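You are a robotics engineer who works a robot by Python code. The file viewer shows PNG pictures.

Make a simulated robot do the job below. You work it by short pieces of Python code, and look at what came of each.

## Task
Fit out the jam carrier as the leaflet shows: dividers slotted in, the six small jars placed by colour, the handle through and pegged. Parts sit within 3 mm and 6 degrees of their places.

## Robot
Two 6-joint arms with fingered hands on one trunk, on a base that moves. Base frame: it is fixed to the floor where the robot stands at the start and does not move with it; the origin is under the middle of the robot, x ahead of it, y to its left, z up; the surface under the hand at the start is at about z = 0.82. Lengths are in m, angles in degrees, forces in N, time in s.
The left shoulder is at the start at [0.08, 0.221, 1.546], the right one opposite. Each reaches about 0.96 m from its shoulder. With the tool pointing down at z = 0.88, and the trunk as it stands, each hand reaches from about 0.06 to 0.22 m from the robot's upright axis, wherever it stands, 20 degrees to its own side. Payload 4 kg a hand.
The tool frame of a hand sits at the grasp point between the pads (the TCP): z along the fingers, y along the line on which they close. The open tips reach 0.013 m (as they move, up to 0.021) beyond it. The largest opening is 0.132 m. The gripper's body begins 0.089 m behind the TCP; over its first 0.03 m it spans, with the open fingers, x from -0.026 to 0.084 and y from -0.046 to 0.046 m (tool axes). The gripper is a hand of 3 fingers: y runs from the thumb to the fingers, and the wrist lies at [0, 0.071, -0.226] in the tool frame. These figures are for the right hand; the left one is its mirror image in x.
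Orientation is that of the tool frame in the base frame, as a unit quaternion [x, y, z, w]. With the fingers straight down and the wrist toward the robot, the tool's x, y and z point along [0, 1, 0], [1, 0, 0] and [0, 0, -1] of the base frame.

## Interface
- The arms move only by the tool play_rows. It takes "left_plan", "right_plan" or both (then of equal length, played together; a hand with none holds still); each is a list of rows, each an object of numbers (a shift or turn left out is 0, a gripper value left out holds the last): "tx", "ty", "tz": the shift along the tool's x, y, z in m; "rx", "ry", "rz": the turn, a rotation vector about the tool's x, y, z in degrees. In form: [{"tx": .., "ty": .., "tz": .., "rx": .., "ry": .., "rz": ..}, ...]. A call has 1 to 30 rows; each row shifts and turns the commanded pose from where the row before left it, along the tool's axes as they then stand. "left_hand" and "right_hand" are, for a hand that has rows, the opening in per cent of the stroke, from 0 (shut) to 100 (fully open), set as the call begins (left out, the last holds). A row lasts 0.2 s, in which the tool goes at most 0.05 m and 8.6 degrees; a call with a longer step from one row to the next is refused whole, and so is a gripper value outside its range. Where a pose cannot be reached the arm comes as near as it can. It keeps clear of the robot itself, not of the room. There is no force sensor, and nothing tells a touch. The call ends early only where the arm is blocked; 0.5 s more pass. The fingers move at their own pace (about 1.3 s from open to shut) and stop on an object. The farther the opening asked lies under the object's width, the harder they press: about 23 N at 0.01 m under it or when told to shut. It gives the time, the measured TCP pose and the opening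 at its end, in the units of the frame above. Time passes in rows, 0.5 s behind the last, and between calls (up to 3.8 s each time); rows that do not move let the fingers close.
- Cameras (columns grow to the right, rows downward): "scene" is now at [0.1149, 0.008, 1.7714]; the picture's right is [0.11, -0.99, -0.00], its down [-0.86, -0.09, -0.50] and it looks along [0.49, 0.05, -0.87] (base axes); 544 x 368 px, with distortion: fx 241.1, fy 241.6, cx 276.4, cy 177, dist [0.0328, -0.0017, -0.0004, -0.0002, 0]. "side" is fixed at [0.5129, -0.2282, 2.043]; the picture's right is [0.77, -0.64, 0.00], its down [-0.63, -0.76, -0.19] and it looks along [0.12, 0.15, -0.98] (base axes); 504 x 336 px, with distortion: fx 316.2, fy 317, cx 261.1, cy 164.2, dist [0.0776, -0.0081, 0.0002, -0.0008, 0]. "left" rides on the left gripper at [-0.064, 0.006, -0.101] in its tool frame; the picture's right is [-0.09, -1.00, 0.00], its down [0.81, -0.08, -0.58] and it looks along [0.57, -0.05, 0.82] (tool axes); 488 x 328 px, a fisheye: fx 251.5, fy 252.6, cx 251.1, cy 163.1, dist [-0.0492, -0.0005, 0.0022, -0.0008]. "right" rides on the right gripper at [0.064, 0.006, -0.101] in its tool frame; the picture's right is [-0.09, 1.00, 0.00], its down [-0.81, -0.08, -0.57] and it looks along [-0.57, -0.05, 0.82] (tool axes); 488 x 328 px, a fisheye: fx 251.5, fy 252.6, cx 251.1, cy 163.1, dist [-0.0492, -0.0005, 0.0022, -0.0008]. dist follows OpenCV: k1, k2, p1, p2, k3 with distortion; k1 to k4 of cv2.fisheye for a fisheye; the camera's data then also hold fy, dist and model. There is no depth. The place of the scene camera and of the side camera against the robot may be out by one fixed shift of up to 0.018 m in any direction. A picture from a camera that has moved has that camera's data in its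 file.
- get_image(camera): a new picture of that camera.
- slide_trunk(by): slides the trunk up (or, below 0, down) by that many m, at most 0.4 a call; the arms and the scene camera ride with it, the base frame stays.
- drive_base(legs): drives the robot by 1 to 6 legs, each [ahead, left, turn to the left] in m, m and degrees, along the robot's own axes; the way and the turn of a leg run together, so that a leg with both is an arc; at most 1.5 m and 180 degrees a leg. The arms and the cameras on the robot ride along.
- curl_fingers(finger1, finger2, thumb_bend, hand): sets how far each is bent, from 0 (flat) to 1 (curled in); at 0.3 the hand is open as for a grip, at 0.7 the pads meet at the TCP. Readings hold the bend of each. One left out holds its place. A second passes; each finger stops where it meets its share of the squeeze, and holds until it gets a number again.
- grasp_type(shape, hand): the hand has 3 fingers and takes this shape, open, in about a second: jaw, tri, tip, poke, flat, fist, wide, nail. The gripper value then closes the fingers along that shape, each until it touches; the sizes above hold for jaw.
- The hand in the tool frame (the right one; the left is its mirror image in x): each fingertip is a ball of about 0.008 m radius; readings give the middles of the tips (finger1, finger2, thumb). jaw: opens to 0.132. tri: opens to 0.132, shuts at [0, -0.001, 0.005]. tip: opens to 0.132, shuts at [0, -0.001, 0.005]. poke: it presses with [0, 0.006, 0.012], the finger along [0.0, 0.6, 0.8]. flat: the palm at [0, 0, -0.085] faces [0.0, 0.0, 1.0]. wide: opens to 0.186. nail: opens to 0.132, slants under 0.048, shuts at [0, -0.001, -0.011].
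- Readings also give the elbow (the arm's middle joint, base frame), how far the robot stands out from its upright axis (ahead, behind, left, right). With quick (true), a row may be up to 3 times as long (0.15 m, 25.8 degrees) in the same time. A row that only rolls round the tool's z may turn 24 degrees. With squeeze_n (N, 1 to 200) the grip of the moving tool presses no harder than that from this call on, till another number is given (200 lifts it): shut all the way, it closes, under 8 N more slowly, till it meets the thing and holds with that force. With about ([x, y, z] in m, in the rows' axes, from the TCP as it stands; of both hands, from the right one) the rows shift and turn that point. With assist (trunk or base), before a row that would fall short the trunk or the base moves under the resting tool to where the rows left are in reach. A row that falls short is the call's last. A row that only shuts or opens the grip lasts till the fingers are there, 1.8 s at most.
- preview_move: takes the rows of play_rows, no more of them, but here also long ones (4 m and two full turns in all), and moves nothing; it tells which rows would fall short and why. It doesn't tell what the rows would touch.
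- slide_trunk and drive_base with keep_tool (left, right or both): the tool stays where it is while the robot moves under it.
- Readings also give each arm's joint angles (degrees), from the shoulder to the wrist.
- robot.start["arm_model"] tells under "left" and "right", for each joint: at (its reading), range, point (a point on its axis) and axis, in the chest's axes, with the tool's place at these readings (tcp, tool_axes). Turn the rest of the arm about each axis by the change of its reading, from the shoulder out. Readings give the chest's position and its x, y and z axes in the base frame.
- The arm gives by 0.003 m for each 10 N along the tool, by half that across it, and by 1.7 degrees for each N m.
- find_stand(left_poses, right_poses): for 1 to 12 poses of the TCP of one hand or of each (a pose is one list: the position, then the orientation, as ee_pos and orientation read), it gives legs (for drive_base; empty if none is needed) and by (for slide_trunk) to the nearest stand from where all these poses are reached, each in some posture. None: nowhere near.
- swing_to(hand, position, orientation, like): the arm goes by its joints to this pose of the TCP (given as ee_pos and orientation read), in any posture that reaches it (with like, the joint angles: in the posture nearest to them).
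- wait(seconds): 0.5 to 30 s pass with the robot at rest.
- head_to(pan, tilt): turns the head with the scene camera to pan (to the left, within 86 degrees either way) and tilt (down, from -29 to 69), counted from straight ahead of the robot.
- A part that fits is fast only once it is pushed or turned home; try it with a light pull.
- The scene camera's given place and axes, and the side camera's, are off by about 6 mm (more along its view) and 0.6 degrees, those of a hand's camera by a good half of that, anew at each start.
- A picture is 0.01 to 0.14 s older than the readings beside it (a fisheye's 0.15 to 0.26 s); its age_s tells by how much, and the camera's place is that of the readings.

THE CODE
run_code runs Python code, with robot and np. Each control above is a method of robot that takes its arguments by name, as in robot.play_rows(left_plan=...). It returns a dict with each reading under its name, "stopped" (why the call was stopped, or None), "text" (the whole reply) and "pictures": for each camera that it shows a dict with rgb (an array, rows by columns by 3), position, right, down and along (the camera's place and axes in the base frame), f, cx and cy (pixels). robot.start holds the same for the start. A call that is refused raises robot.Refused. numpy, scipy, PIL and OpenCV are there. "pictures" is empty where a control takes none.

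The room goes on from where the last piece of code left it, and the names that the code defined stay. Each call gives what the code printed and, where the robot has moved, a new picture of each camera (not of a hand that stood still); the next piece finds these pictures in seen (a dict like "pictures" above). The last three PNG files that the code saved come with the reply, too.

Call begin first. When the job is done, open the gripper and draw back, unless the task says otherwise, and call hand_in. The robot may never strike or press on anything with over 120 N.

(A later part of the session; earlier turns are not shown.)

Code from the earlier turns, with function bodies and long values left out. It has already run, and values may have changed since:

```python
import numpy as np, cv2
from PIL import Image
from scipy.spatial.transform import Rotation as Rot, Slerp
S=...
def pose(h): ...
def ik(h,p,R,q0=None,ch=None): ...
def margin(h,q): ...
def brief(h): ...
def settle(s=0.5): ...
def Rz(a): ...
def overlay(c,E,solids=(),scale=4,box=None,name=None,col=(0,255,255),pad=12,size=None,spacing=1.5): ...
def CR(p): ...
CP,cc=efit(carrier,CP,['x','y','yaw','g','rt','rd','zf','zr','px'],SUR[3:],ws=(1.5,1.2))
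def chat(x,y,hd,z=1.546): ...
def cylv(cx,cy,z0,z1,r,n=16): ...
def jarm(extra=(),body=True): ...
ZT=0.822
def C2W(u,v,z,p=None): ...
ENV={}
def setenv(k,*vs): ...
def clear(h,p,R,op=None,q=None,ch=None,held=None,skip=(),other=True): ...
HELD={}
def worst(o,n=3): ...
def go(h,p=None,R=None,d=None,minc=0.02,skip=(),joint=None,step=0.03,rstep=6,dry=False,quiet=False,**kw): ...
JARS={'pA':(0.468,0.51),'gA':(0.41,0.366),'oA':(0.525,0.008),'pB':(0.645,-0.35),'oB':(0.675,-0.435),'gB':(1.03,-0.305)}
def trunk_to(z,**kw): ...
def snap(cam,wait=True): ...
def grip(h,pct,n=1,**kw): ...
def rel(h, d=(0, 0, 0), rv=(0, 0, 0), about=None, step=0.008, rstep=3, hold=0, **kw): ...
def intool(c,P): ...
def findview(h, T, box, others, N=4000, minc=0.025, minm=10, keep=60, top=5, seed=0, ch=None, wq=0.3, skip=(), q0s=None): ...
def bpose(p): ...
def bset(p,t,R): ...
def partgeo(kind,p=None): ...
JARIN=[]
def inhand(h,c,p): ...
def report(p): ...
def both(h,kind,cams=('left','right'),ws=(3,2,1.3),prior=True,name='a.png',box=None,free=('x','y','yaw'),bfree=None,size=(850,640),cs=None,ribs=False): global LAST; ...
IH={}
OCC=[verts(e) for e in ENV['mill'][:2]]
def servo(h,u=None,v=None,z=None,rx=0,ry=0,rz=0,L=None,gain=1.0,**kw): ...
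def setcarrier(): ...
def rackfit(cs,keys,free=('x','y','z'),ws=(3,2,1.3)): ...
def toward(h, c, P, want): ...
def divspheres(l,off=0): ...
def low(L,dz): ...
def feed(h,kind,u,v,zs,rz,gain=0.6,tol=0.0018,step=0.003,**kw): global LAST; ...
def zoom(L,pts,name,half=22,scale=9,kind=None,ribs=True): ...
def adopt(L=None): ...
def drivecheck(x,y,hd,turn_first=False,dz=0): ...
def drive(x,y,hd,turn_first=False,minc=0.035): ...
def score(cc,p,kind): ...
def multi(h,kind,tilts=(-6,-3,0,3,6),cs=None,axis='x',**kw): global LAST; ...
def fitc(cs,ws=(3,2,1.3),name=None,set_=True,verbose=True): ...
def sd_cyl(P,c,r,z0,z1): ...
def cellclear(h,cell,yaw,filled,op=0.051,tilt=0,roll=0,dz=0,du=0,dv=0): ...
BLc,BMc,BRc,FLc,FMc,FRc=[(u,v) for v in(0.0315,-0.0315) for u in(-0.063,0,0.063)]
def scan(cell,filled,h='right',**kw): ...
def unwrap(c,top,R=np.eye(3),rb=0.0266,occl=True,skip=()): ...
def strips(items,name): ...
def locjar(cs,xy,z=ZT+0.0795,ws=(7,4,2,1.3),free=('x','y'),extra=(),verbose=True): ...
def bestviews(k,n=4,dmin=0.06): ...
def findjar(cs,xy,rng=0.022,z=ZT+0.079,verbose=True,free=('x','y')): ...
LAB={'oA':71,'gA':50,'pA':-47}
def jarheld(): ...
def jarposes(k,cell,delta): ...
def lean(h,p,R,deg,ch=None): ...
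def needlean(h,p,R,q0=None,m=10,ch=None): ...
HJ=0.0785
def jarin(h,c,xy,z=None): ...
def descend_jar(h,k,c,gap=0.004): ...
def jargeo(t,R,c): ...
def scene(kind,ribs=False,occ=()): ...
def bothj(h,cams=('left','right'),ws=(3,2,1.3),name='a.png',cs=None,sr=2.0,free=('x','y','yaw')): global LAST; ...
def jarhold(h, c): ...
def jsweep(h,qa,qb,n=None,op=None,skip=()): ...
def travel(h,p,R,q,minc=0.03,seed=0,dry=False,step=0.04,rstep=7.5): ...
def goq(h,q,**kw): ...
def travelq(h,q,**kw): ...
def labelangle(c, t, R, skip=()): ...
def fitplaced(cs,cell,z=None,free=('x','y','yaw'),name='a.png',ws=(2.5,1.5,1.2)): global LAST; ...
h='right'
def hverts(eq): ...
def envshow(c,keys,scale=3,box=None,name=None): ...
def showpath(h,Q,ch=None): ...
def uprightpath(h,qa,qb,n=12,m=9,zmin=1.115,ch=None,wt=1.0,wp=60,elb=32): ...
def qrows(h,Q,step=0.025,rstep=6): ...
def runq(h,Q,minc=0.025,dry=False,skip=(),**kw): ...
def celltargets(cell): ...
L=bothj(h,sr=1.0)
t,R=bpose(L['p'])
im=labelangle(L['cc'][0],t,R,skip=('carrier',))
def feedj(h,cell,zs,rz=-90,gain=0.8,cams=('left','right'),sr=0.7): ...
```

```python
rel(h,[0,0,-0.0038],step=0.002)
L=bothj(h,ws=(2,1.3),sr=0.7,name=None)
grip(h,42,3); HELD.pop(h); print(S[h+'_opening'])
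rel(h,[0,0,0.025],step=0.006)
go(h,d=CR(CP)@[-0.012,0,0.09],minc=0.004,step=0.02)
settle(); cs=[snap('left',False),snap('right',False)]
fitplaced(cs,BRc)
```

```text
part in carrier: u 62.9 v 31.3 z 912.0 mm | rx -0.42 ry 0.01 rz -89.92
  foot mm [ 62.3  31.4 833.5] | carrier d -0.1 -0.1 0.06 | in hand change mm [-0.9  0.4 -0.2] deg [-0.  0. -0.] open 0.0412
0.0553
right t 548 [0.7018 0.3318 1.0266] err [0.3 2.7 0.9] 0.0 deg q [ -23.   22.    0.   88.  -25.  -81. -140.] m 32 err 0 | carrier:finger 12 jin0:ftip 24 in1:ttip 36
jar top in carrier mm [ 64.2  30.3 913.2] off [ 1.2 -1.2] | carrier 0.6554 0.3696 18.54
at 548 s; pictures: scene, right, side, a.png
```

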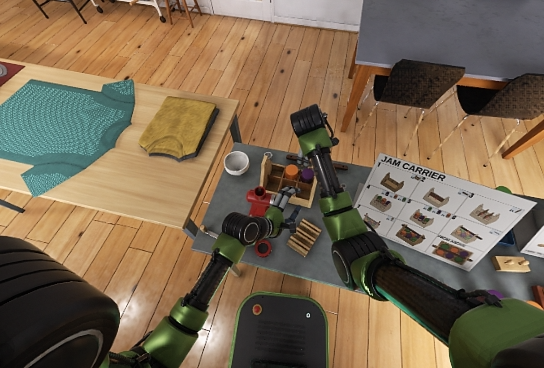

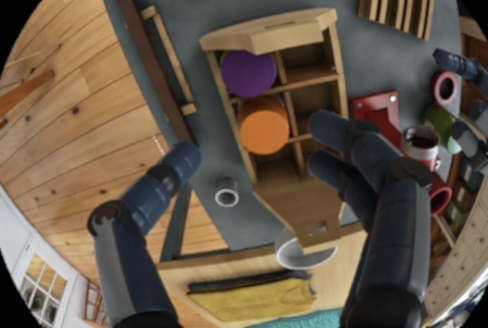

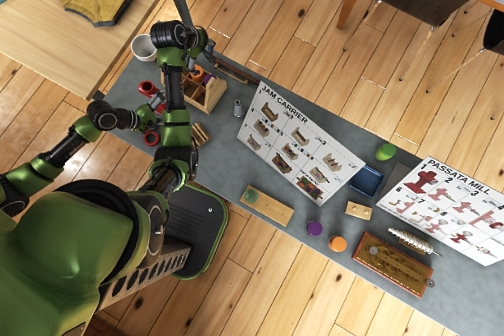

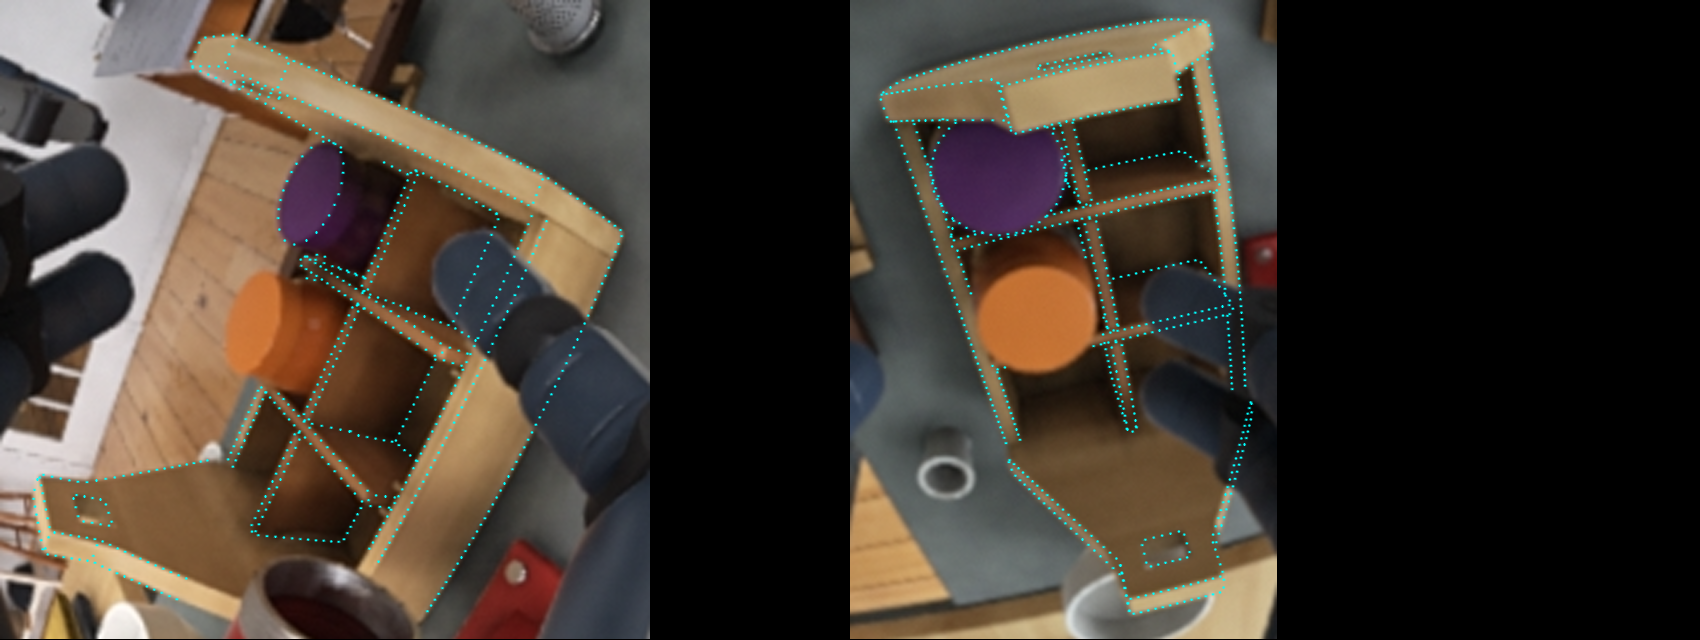

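```python
adopt(); JARIN.append(BRc); setcarrier(); print([k_ for k_ in ENV if k_.startswith('jin')])
go(h,d=[0,0,0.08],minc=0.01)
PARK={'left':[35,0,0,128,10,-95,60],'right':[-35,0,0,128,-10,-95,-60]}
travelq('left',PARK['left'])
k='gA'; pg,Rg,pp,Rp=jarposes(k,BLc,10)
res=[]
for x in np.arange(0.04,0.2,0.02):
  for y in np.arange(-0.06,0.16,0.03):
    for hd in (15,20,28,35,42):
      ch=chat(x,y,hd,1.585); q,e=ik(h,pg,Rg,[-42,34,0,33,11,-104,16],ch)
      if e<1:
        q2,e2=ik(h,pg+[0,0,0.03],Rg,q,ch)
        ch2=chat(x,y,hd,1.47); q3,e3=ik(h,pp,Rp,[-31,32,0,53,-24,-53,-140],ch2)
        res.append((margin(h,q),x,y,hd,q.round(0),round(e2,1),round(margin(h,q2)),q3.round(0),round(e3,1)))
res.sort(key=lambda a:-a[0])
for r in res[:8]: print(r)
print()
for r in [r for r in res if r[-1]<1][:8]: print(r)
```

```text
['jin0', 'jin1']
right t 549 [0.7013 0.3308 1.1051] err [-0.6 -1.  -1.7] 0.3 deg q [ -23.   27.    0.   95.  -25.  -91. -145.] m 24 err 0 | carrier:ftip 27 other:arm/cam 65 mill:finger 73
left t 555 [0.2993 0.7663 1.1394] err [ 1.8 -0.7 -1.8] 0.2 deg q [ 35.   0.   0. 128.  10. -95.  60.] m 12 err 0 | gA:arm 159 mill:arm 180 carrier:arm 207
(16.780394395495914, np.float64(0.09999999999999999), np.float64(0.03), 35, array([-41.,  41.,   0.,  19.,  10., -98.,  14.]), 0.0, 5, array([ -23.,   40.,    0.,   45.,  -23.,  -52., -141.]), 0.0)
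(16.10736198227289, np.float64(0.12), np.float64(0.0), 42, array([-37.,  40.,   0.,  22.,  12., -99.,  17.]), 0.0, 5, array([ -19.,   37.,    0.,   50.,  -24.,  -56., -139.]), 0.0)
(14.718759838604136, np.float64(0.13999999999999999), np.float64(0.09), 15, array([-59.,  42.,   0.,  17.,   9., -97.,  12.]), 0.0, 4, array([ -42.,   42.,    0.,   41.,  -23.,  -50., -142.]), 0.0)
(14.60913599322619, np.float64(0.13999999999999999), np.float64(0.0), 42, array([ -39.,   38.,    0.,   26.,   14., -100.,   19.]), 0.0, 5, array([ -21.,   34.,    0.,   54.,  -25.,  -58., -138.]), 0.0)
(14.4129686813815, np.float64(0.09999999999999999), np.float64(0.06), 28, array([ -46.,   39.,    0.,   23.,    9., -101.,   12.]), 0.0, 4, array([ -28.,   41.,    0.,   43.,  -22.,  -51., -143.]), 0.0)
(14.1384401721116, np.float64(0.12), np.float64(0.03), 35, array([ -43.,   38.,    0.,   25.,   11., -101.,   16.]), 0.0, 4, array([ -25.,   37.,    0.,   49.,  -24.,  -55., -140.]), 0.0)
(13.928184714692634, np.float64(0.09999999999999999), np.float64(0.09), 20, array([ -51.,   39.,    0.,   24.,    7., -101.,   10.]), 0.0, 3, array([ -34.,   43.,    0.,   39.,  -21.,  -48., -145.]), 0.0)
(13.925657764271946, np.float64(0.15999999999999998), np.float64(0.0), 42, array([ -41.,   36.,    0.,   28.,   15., -101.,   21.]), 0.0, 5, array([ -23.,   32.,    0.,   57.,  -26.,  -60., -137.]), 0.0)

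(16.780394395495914, np.float64(0.09999999999999999), np.float64(0.03), 35, array([-41.,  41.,   0.,  19.,  10., -98.,  14.]), 0.0, 5, array([ -23.,   40.,    0.,   45.,  -23.,  -52., -141.]), 0.0)
(16.10736198227289, np.float64(0.12), np.float64(0.0), 42, array([-37.,  40.,   0.,  22.,  12., -99.,  17.]), 0.0, 5, array([ -19.,   37.,    0.,   50.,  -24.,  -56., -139.]), 0.0)
(14.718759838604136, np.float64(0.13999999999999999), np.float64(0.09), 15, array([-59.,  42.,   0.,  17.,   9., -97.,  12.]), 0.0, 4, array([ -42.,   42.,    0.,   41.,  -23.,  -50., -142.]), 0.0)
(14.60913599322619, np.float64(0.13999999999999999), np.float64(0.0), 42, array([ -39.,   38.,    0.,   26.,   14., -100.,   19.]), 0.0, 5, array([ -21.,   34.,    0.,   54.,  -25.,  -58., -138.]), 0.0)
(14.4129686813815, np.float64(0.09999999999999999), np.float64(0.06), 28, array([ -46.,   39.,    0.,   23.,    9., -101.,   12.]), 0.0, 4, array([ -28.,   41.,    0.,   43.,  -22.,  -51., -143.]), 0.0)
(14.1384401721116, np.float64(0.12), np.float64(0.03), 35, array([ -43.,   38.,    0.,   25.,   11., -101.,   16.]), 0.0, 4, array([ -25.,   37.,    0.,   49.,  -24.,  -55., -140.]), 0.0)
(13.928184714692634, np.float64(0.09999999999999999), np.float64(0.09), 20, array([ -51.,   39.,    0.,   24.,    7., -101.,   10.]), 0.0, 3, array([ -34.,   43.,    0.,   39.,  -21.,  -48., -145.]), 0.0)
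(13.925657764271946, np.float64(0.15999999999999998), np.float64(0.0), 42, array([ -41.,   36.,    0.,   28.,   15., -101.,   21.]), 0.0, 5, array([ -23.,   32.,    0.,   57.,  -26.,  -60., -137.]), 0.0)
at 555 s; pictures: scene, right, left, side
```

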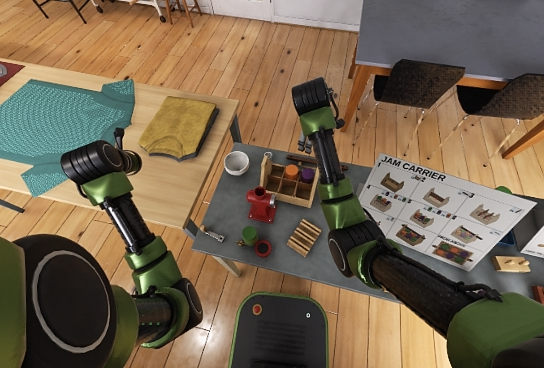

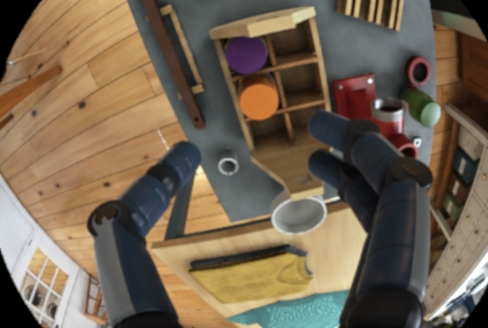

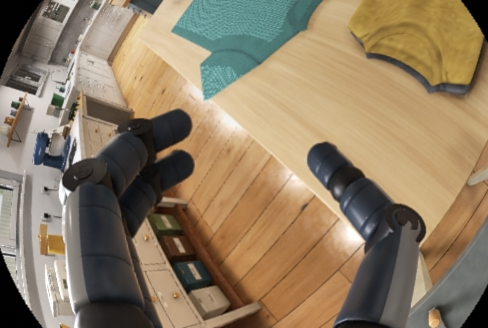

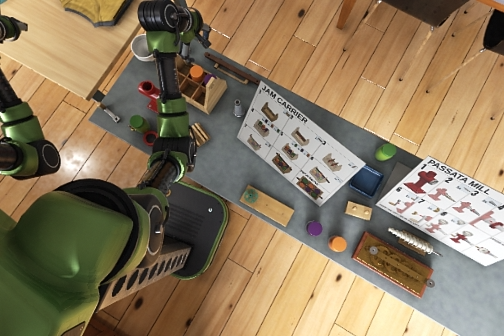

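```python
trunk_to(1.585); grip(h,62)
drive(0.12,0.03,35)
print(S['chest position'],S['chest axes'][0])
way=[]
for dz in (0.17,0.13,0.09,0.06,0.03,0.015,0):
    Rl,q,deg=needlean(h,pg+[0,0,dz],Rg,[-43,38,0,25,11,-101,16],m=7)
    print(dz,deg,q.round(0),worst(clear(h,pg+[0,0,dz],Rl,0.082,q))); way.append((pg+[0,0,dz],Rl,q))
travel(h,*way[0],dry=True)
```

```text
chest [0.1461, 0.079, 1.5859]
drive legL:base 82 edge:trunk 156 leaflet:r-thumb 162
base [0.1188, 0.0294, 35.0] chest [0.1205, 0.031, 1.585]
[0.1205, 0.031, 1.585] [0.8188, 0.574, -0.0015]
0.17 39 [ -42.    3.    0.  106.   13. -107.   16.] mill:ftip 92 gA:ttip 126 other:cam/arm 143
0.13 33 [ -42.    5.    0.   97.   13. -107.   16.] mill:ftip 48 gA:ttip 90 rack:ttip 144
0.09 27 [ -42.    9.    0.   87.   12. -107.   16.] mill:ftip 35 gA:ttip 54 rack:ttip 108
0.06 21 [ -42.   13.    0.   78.   12. -107.   17.] gA:ttip 28 mill:finger 31 rack:ttip 82
0.03 12 [ -42.   20.    0.   62.   12. -108.   17.] gA:ttip 14 mill:finger 29 ring:ttip 62
0.015 0 [ -43.   34.    0.   36.   12. -107.   17.] gA:ftip 14 mill:finger 27 ring:ttip 57
0 0 [ -43.   37.    0.   27.   11. -101.   16.] gA:ftip 14 mill:arm 24 ring:ttip 42
route []
at 561 s; pictures: scene, right, left, side
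```

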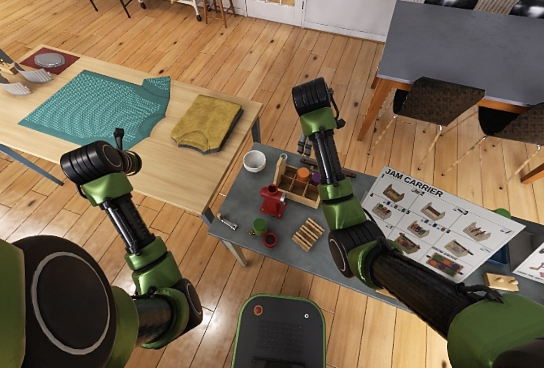

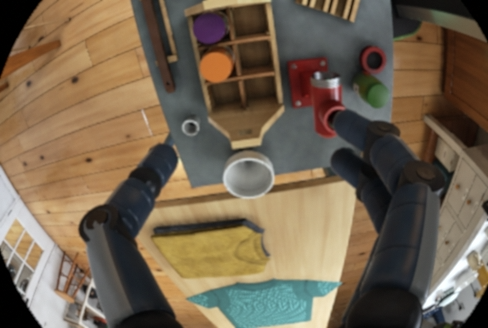

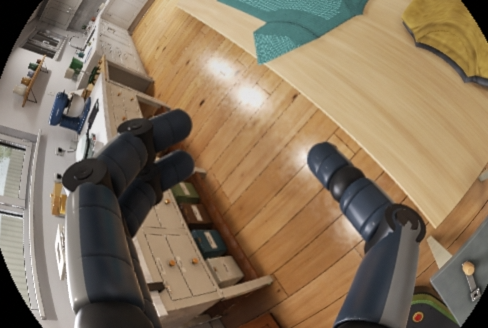

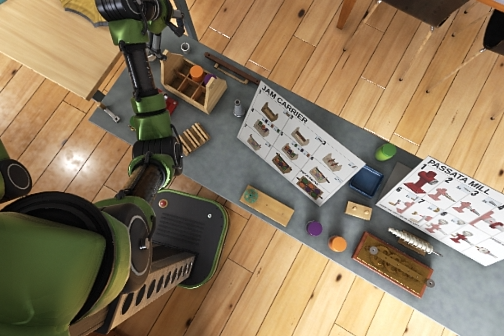

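```python
travel(h,*way[0])
go(h,way[2][0],way[2][1],joint=way[2][2],step=0.02)
c1=snap(h); J,cc=findjar([c1],JARS[k],0.012,z=ZT+HJ)
a=overlay(cc[0],*jarm()(J,cc[0]),scale=3,box=(0,0,488,328),name='a.png',spacing=3)
envshow(c1,['mill','ring'],3,None,'b.png'); print(JARS[k])
```

```text
right t 565 [0.3929 0.3724 1.0692] err [-0.2  1.9 -0.3] 0.3 deg q [ -42.    3.    0.  106.   13. -107.   16.] m 8 err 0 | mill:ttip 64 carrier:ttip 108 gA:ttip 126
right t 567 [0.394  0.3691 0.9895] err [ 0.9 -1.4  0. ] 0.2 deg q [ -42.    9.    0.   87.   13. -107.   16.] m 8 err 0 | mill:ftip 36 gA:ttip 54 rack:ttip 108
n 36 med px 0.22 x=0.3959(0.0003) y=0.3700(0.0002)
(0.39341842735656246, 0.3711334968264167)
at 567 s; pictures: scene, right, side, a.png, b.png
```

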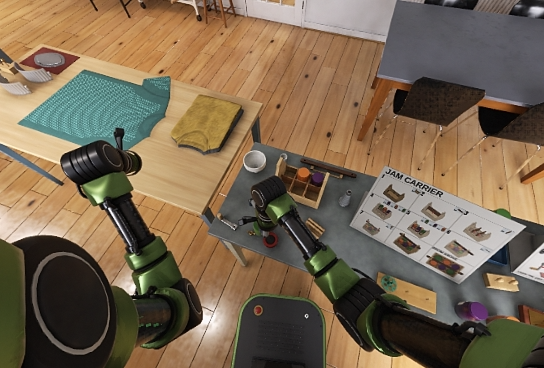

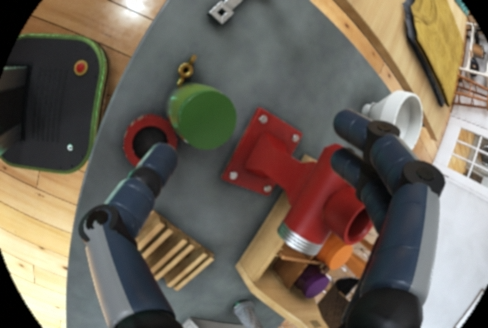

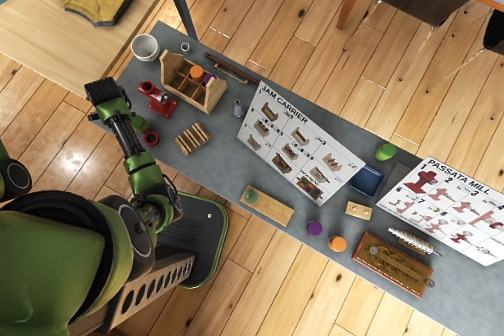

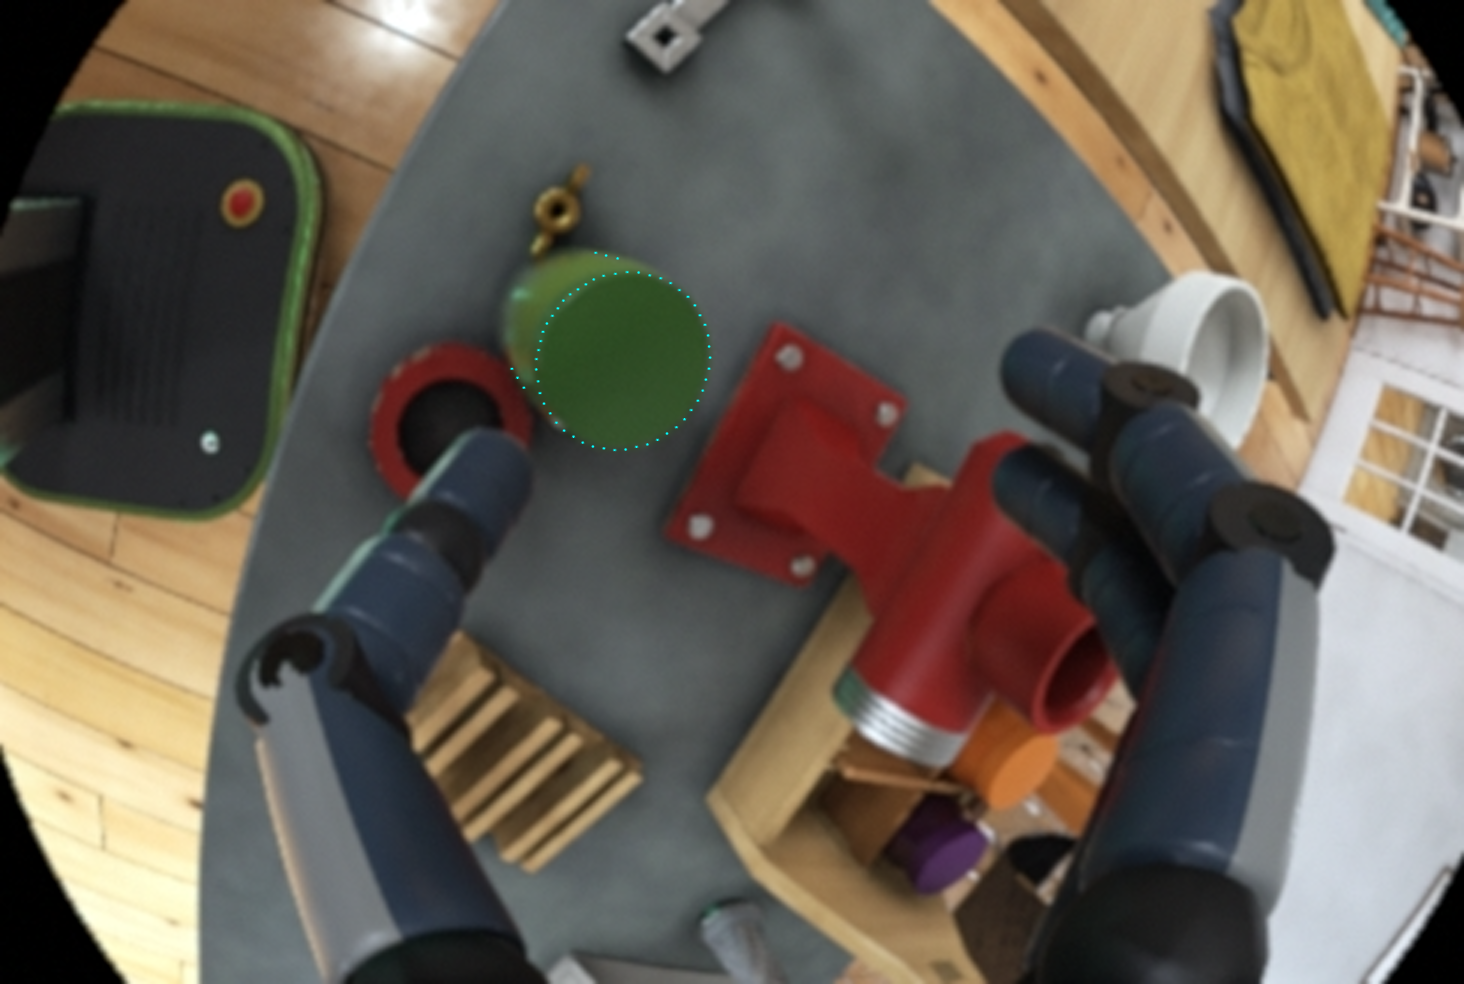

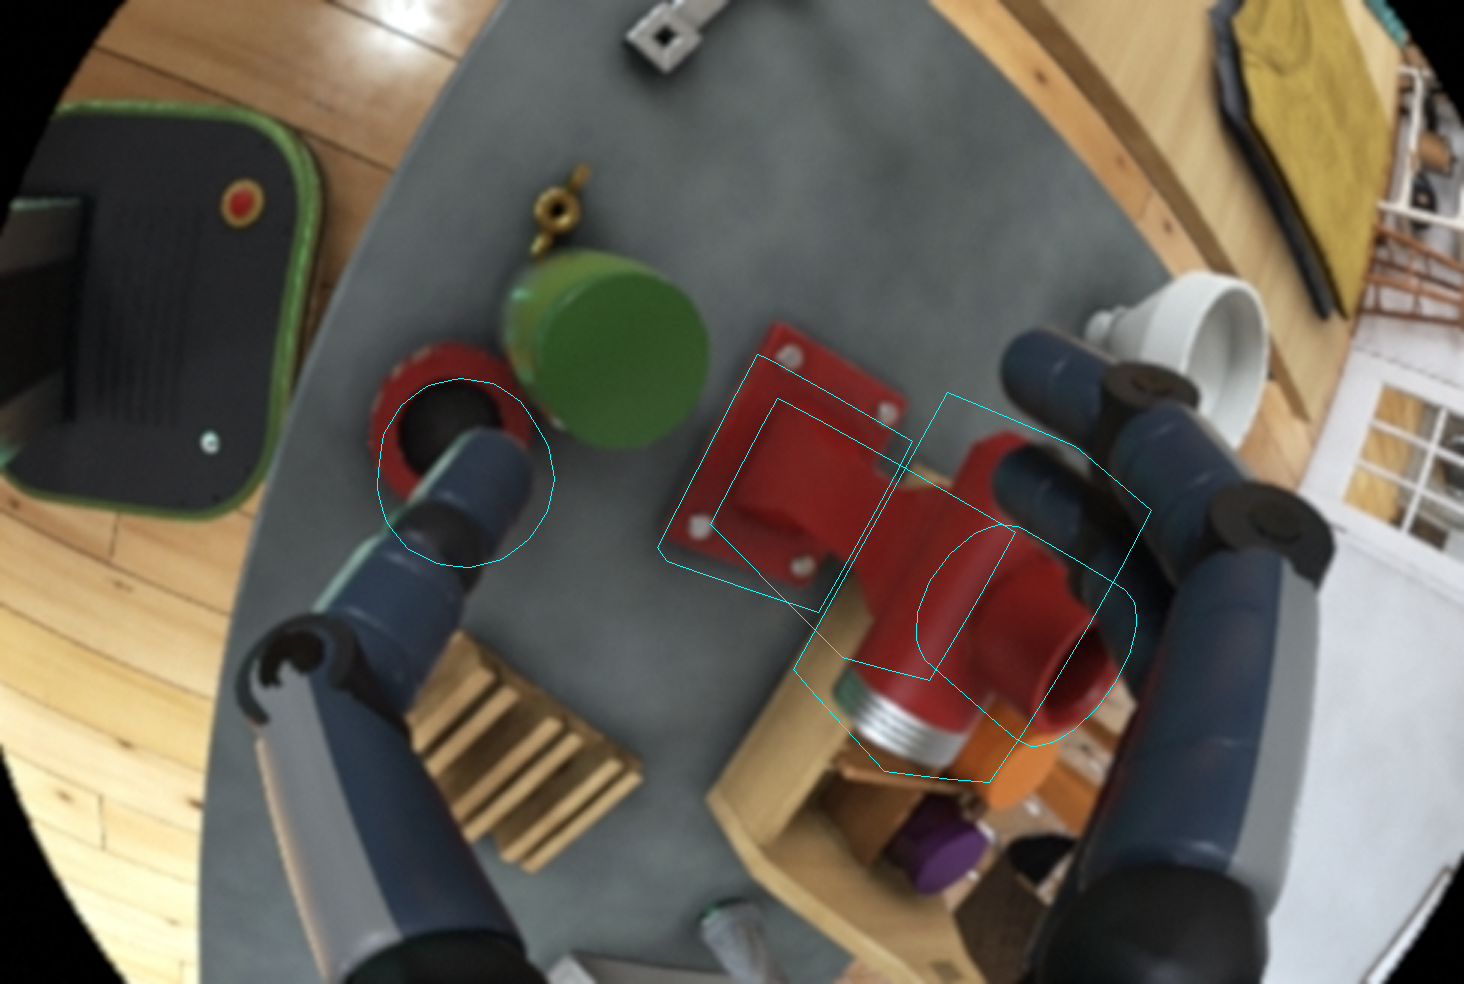

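```python
JARS[k]=(J['x'],J['y']); setenv(k,cylv(*JARS[k],ZT,ZT+HJ,0.027)); pg,Rg,pp,Rp=jarposes(k,BLc,10)
for dz,dg in ((0.055,21),(0.028,12),(0.012,4),(0.005,0)):
    Rl=lean(h,pg,Rg,dg); go(h,pg+[0,0,dz],Rl,joint=True,minc=0.008,step=0.008,rstep=2.5)
c3=snap(h); J,cf,P,dd=jarin(h,c3,JARS[k]); print(P,dd)
rel(h,dd,step=0.003)
c3=snap(h); J,cf,P,dd=jarin(h,c3,P[:2]); print(P,dd); JARS[k]=tuple(P[:2])
overlay(cf,*jarm()(J,cf),scale=3,box=(0,0,488,328),name='a.png',spacing=3); brief(h)
```

```text
right t 569 [0.397  0.3701 0.9557] err [1.5 0.7 1.2] 0.5 deg q [ -42.   13.    0.   77.   12. -106.   16.] m 8 err 0 | gA:ttip 25 mill:finger 30 rack:ttip 77
right t 570 [0.3949 0.3687 0.9267] err [-0.6 -0.7 -0.8] 0.1 deg q [ -42.   20.    0.   62.   12. -108.   17.] m 7 err 0 | gA:ttip 11 mill:finger 27 ring:ttip 60
right t 571 [0.3938 0.3697 0.9113] err [-1.7  0.3 -0.2] 0.5 deg q [ -42.   29.    0.   45.   11. -107.   17.] m 7 err 0 | gA:ttip 14 mill:finger 26 ring:ttip 50
right t 572 [0.3964 0.3696 0.9048] err [0.9 0.2 0.3] 0.6 deg q [ -42.   35.    0.   32.   11. -104.   16.] m 8 err 0 | gA:ftip 14 mill:finger 25 ring:ttip 47
[0.3956 0.3704 0.9005] [-0.0004 -0.0003 -0.0052]
[0.3967 0.3702 0.9005] [ 0.0005 -0.0002  0.0006]
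t 574.0 right p [0.395  0.3691 0.8987] z [ 0.016  0.014 -1.   ] yaw 59.9 open 0.081 q [-42.6, 35.0, 0.0, 31.2, 11.0, -103.4, 16.8]
at 574 s; pictures: scene, right, side, a.png
```

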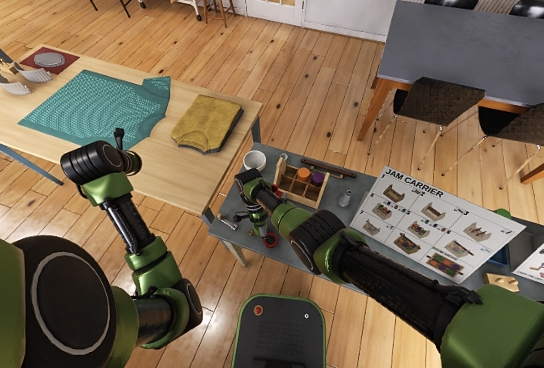

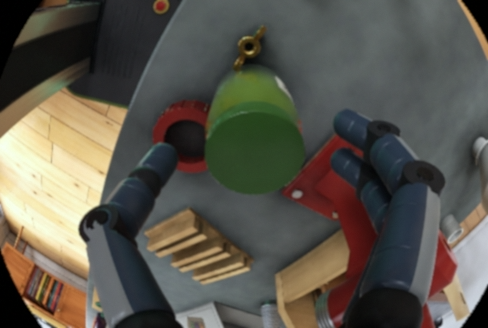

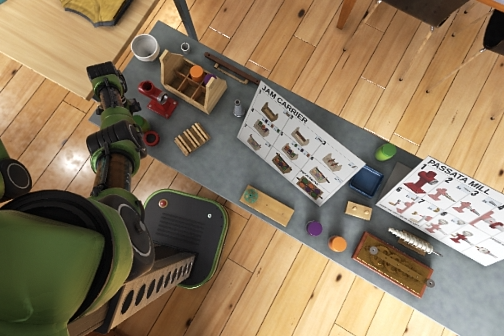

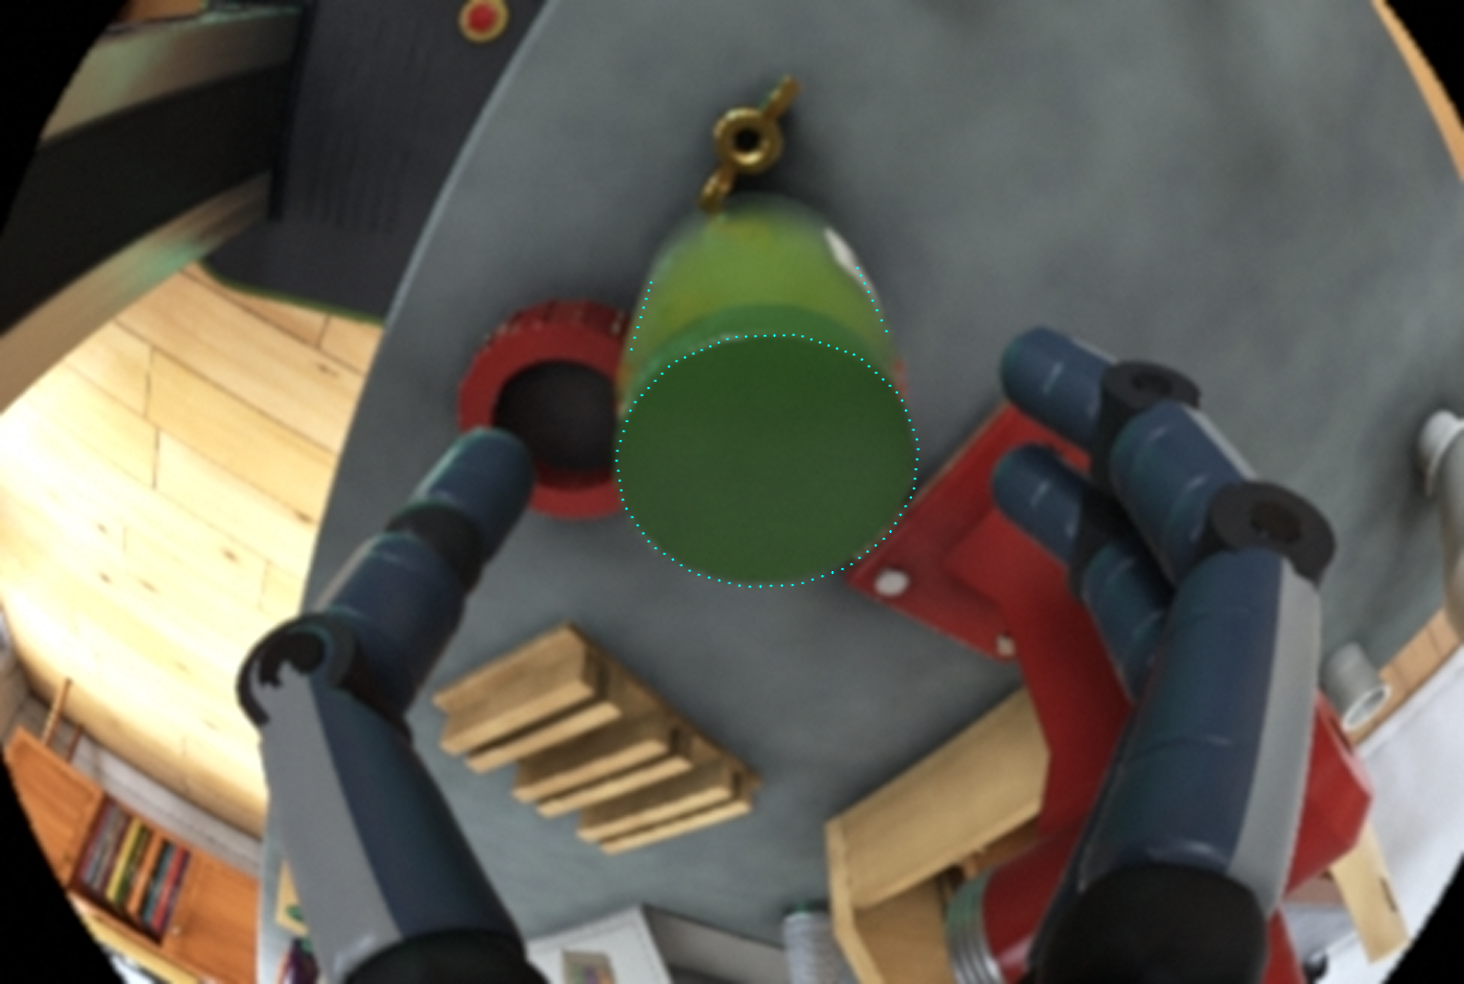

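```python
grip(h,0,3)
c=snap(h); J,cf,P,dd=jarin(h,c,JARS[k]); print(P,dd,S[h+'_opening'])
IH[h]=(intool(c,P),c['tool'][1].T@Rz(LAB[k])); print(IH[h][0])
ENV.pop(k); HELD[h]=jarheld()
rel(h,[0,0,0.012],step=0.004)
c=snap(h); ih,a1=jarhold(h,c); Image.fromarray(a1).save('a.png'); brief(h)
Q=[]; q=np.array(S[h+'_joint angles'])
for dz,dyaw in ((0.03,3),(0.05,10),(0.08,22),(0.11,38),(0.14,55),(0.17,75),(0.2,95)):
    p_=pg+[-0.002,-0.002,dz]; Rl,q,deg=needlean(h,p_,Rz(dyaw)@Rg,q,m=7); Q.append(q)
showpath(h,Q)
```

```text
[0.3971 0.3709 0.9005] [0.001  0.0006 0.0009] 0.0417
[-0.0006  0.0018 -0.0019]
held: change mm [ 1.  -0.  -1.4] deg [0.9 2.2 0.1] open 0.0417
t 578.4 right p [0.3956 0.3698 0.9109] z [ 0.016  0.012 -1.   ] yaw 59.9 open 0.0417 q [-42.6, 32.5, 0.0, 37.8, 11.3, -107.5, 17.6]
[ -42.   17.    0.   67.   10. -107.   14.] [0.394 0.367 0.929] tilt 16 g in tool [-0.07 -0.26  0.96] ring:held 20 table:held 26 mill:finger 41
[ -43.   13.    0.   76.    6. -107.    8.] [0.394 0.367 0.949] tilt 22 g in tool [-0.06 -0.37  0.93] ring:held 27 mill:held 42 table:held 46
[ -45.    8.    0.   86.   -1. -107.   -2.] [0.394 0.367 0.979] tilt 28 g in tool [ 0.02 -0.47  0.88] mill:held 49 ring:held 55 table:held 78
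[ -48.    6.    0.   93.  -11. -108.  -15.] [0.394 0.367 1.009] tilt 31 g in tool [ 0.16 -0.49  0.86] mill:held 47 ring:held 86 rack:held 108
[ -50.    4.    0.  100.  -22. -105.  -29.] [0.394 0.367 1.039] tilt 34 g in tool [ 0.31 -0.46  0.83] mill:held 46 ring:held 117 rack:held 120
[ -52.    6.    0.  102.  -33. -108.  -50.] [0.394 0.367 1.069] tilt 28 g in tool [ 0.37 -0.27  0.89] mill:held 50 other:arm/arm 116 carrier:held 140
[ -54.    8.    0.  105.  -40. -106.  -73.] [0.394 0.367 1.099] tilt 21 g in tool [ 0.35 -0.11  0.93] mill:held 55 other:arm/arm 113 carrier:held 148
at 578 s; pictures: scene, right, side, a.png
```

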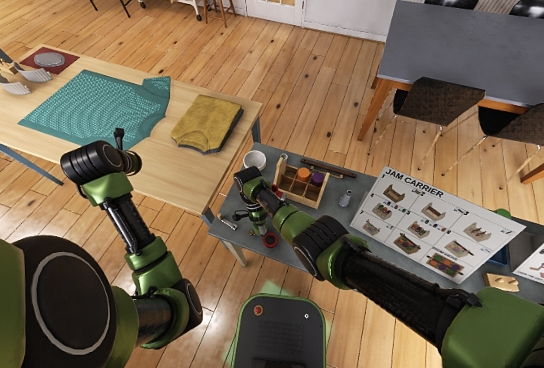

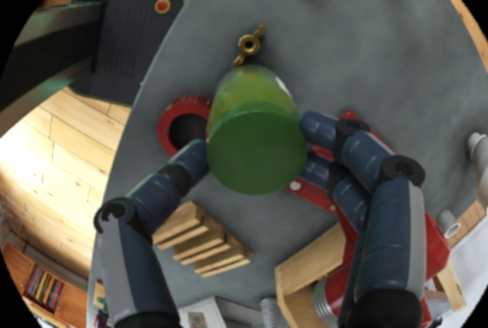

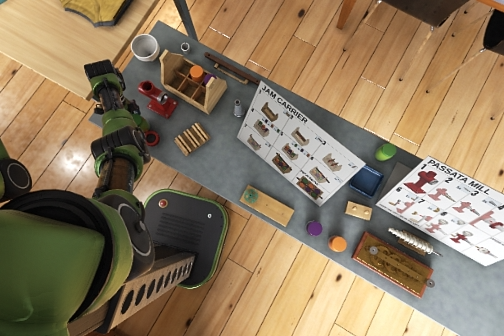

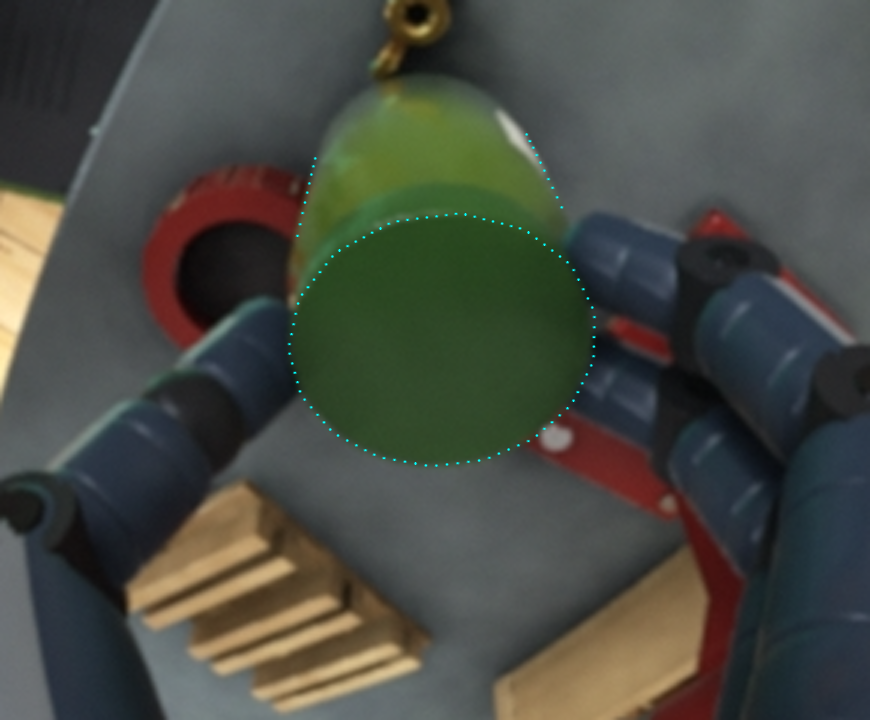

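```python
Rl,q0_,deg=needlean(h,pg+[0,-0.001,0.022],Rg,m=7); print(deg)
Q=[q0_]+Q
pt=C2W(BLc[0]+0.008,BLc[1],1.225)
qe,e=ik(h,pt,Rp,[-25,30,0,90,-24,-90,-150]); print(qe,e)
Q2=uprightpath(h,Q[-1],qe,n=5,zmin=1.13); showpath(h,Q2)
runq(h,Q,minc=0.01,step=0.012,rstep=4,skip=('table',))
runq(h,Q2[1:])
c=snap(h); ih,a1=jarhold(h,c); Image.fromarray(a1).save('a.png')
```

```text
12
[ -24.1351   39.7868    0.       78.6383  -18.7198  -83.9513 -153.1737] 8.977521640600197e-12
[ -54.    8.    0.  105.  -40. -106.  -73.] [0.394 0.367 1.099] tilt 21 g in tool [ 0.35 -0.11  0.93] mill:held 55 other:arm/arm 113 carrier:held 148
[ -46.   29.    0.   80.  -42. -106.  -89.] [0.464 0.448 1.133] tilt 8 g in tool [ 0.14 -0.01  0.99] mill:held 59 carrier:held 104 bowl:held 142
[ -41.   24.    0.   89.  -41. -106. -105.] [0.499 0.386 1.131] tilt 2 g in tool [ 0.03 -0.01  1.  ] mill:held 56 carrier:held 97 jin0:held 137
[ -35.   26.    0.   86.  -35.  -93. -121.] [0.554 0.4   1.131] tilt 1 g in tool [ 0.01 -0.01  1.  ] mill:held 56 carrier:held 61 jin0:held 137
[ -30.   33.    0.   83.  -28.  -88. -137.] [0.613 0.42  1.181] tilt 1 g in tool [ 0.01 -0.01  1.  ] mill:held 107 carrier:held 111 jin0:held 188
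[ -24.   40.    0.   79.  -19.  -84. -153.] [0.668 0.432 1.225] tilt 1 g in tool [ 0.   -0.02  1.  ] mill:held 151 carrier:held 155 cone:held 219
rows 35 ring:held 8 mill:finger 30 rack:thumb 71
Traceback (most recent call last):
  File "code131", line 6, in <module>
    runq(h,Q,minc=0.01,step=0.012,rstep=4,skip=('table',))
    ~~~~^^^^^^^^^^^^^^^^^^^^^^^^^^^^^^^^^^^^^^^^^^^^^^^^^^
  File "code118", line 24, in runq
    if min(v[0] for v in o.values())<minc: raise RuntimeError('refused')
                                           ^^^^^^^^^^^^^^^^^^^^^^^^^^^^^
RuntimeError: refused
at 578 s; pictures: none, as the robot has not moved
```

```python
runq(h,Q,minc=0.005,step=0.012,rstep=4,skip=('table',))
runq(h,Q2[1:])
c=snap(h); ih,a1=jarhold(h,c); Image.fromarray(a1).save('a.png')
ch=chat(0.1205,0.031,35,1.47)
for z in (1.49,1.47,1.45):
    ch=chat(0.1205,0.031,35,z); print(z,[ik(h,pp+[0,0,dz],Rp,[-25,37,0,49,-24,-55,-140],ch)[0].round(0) for dz in (0,0.2)])
```

```text
rows 35 ring:held 8 mill:finger 30 rack:thumb 71
t 586.5 right p [0.3972 0.3708 1.0994] z [ 0.052  0.359 -0.932] yaw 155.9 open 0.0416 q [-53.6, 8.3, 0.0, 104.6, -40.3, -106.0, -72.9]
rows 18 mill:held 35 carrier:held 59 other:arm/arm 113
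t 590.8 right p [0.6694 0.4317 1.2232] z [-0.014 -0.008 -1.   ] yaw -151.3 open 0.0415 q [-24.2, 39.3, 0.0, 79.7, -18.8, -84.2, -153.3]
held: change mm [ 0.9 -1.7  0.3] deg [-1.8 -0.4 -0. ] open 0.0415
1.49 [array([ -25.,   38.,    0.,   45.,  -25.,  -51., -138.]), array([ -25.,   40.,    0.,   75.,  -19.,  -81., -152.])]
1.47 [array([ -25.,   37.,    0.,   50.,  -24.,  -55., -140.]), array([ -25.,   41.,    0.,   77.,  -19.,  -83., -152.])]
1.45 [array([ -25.,   36.,    0.,   54.,  -23.,  -58., -142.]), array([ -25.,   42.,    0.,   78.,  -19.,  -86., -153.])]
at 591 s; pictures: scene, right, side, a.png
```

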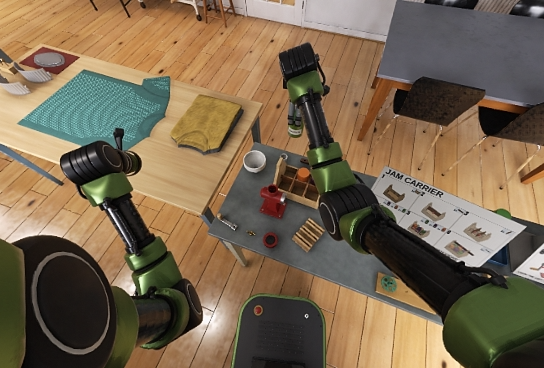

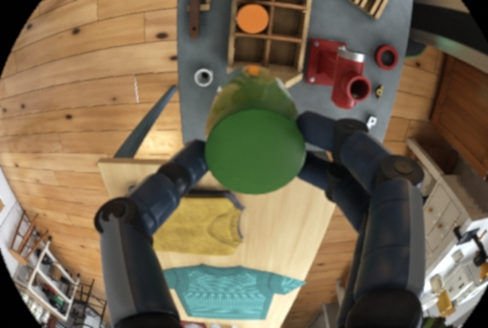

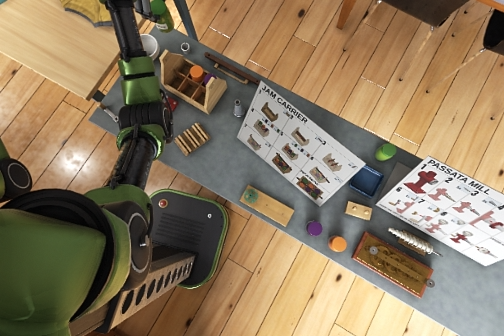

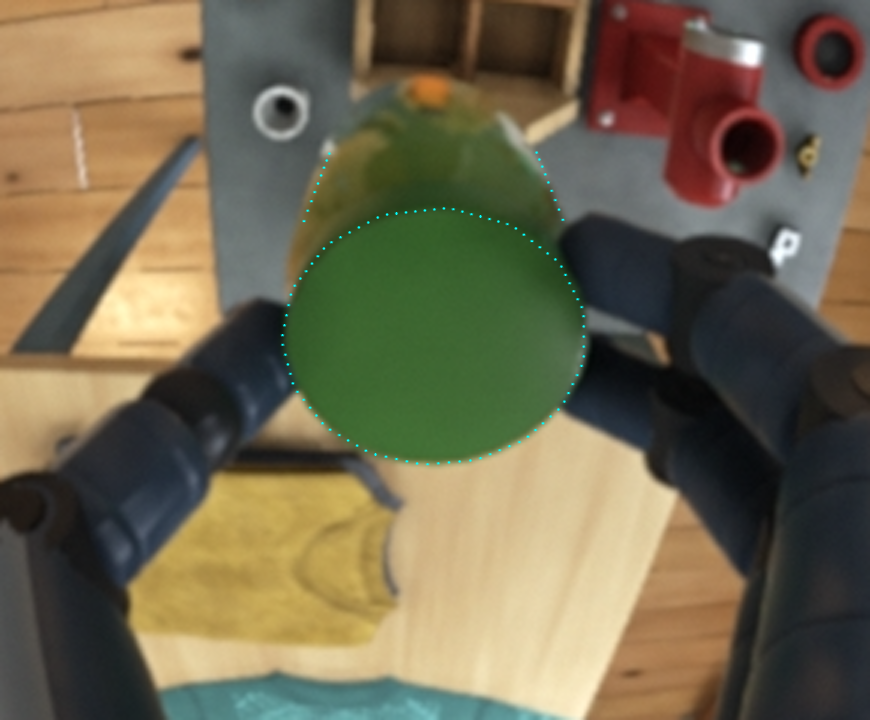

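```python
IH[h]=(IH[h][0]+[0.0004,-0.0015,0.0005],Rot.from_rotvec([-1.2,0,0],degrees=True).as_matrix()@IH[h][1])
trunk_to(1.485)
c=snap(h); OCC.append(cylv(*pose(h)[0][:2],pose(h)[0][2]-0.08,pose(h)[0][2],0.028)); fitc([c],name='b.png'); OCC.pop()
pg,Rg,pp,Rp=jarposes(k,BLc,10)
def celltargets(cell,s=1):
    T=[C2W(cell[0]+du,cell[1]+dv,0.887) for du,dv in((-.027,-.029),(.027,-.029),(-.027,.029),(.027,.029))]
    T+=[C2W(cell[0],cell[1]-0.028,z) for z in(0.90,0.93,0.96)]+[C2W(cell[0]+s*0.028,cell[1],z) for z in(0.92,0.95)]
    return T
V=findview('left',celltargets(BLc),[(-0.12,0.10),(-0.28,-0.10),(0.97,1.16)],[(pp+[0,0,0.19],Rp),(pp,Rp),(pp+[0,0,0.068],Rp)],N=9000,minc=0.033,seed=1,top=8)
travel('left',*V[0],dry=True)
```

```text
chest [0.1204, 0.0324, 1.4848]
carrier 0.6559 0.3686 18.45 d mm 0.5 -0.9 dyaw -0.09
0 s 0.43 xxxxxxxxx cam [-0.018 -0.206  1.115] [-19. -18.   0. 106.  75. -30.   9.] mill:ftip 35 other: 35
1 s 0.41 xxxxxxxxx cam [ 0.077 -0.261  1.013] [-34. -20.   0. 110.  -3. -46.  16.] mill:ftip 38 other: 55
2 s 0.39 xxxxxxxxx cam [-0.015 -0.257  1.132] [ -5. -15.   0. 123.  39. -89.   1.] other: 37 mill:ttip 43
3 s 0.38 xxxxxxxxx cam [ 0.072 -0.26   1.038] [-28. -21.   0. 109.  21. -38.   2.] other: 37 mill:ftip 47
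4 s 0.35 xxxxxxxxx cam [ 0.002 -0.251  1.11 ] [-13. -22.   0. 113.  63. -52.   3.] other: 38 mill:ftip 41
5 s 0.35 xxxxxxxxx cam [-0.015 -0.242  1.118] [-12. -21.   0. 111.  73. -48.   1.] other: 44 mill:ftip 44
6 s 0.35 xxxxxxxxx cam [ 0.002 -0.253  1.113] [-15. -24.   0. 116.  54. -48.  12.] mill:thumb 36 other: 37
7 s 0.35 xxxxxxxxx cam [-0.037 -0.259  1.14 ] [  2. -14.   0. 117.  58. -92.  -2.] other: 38 mill:thumb 55
route []
at 594 s; pictures: scene, right, left, side, b.png
```

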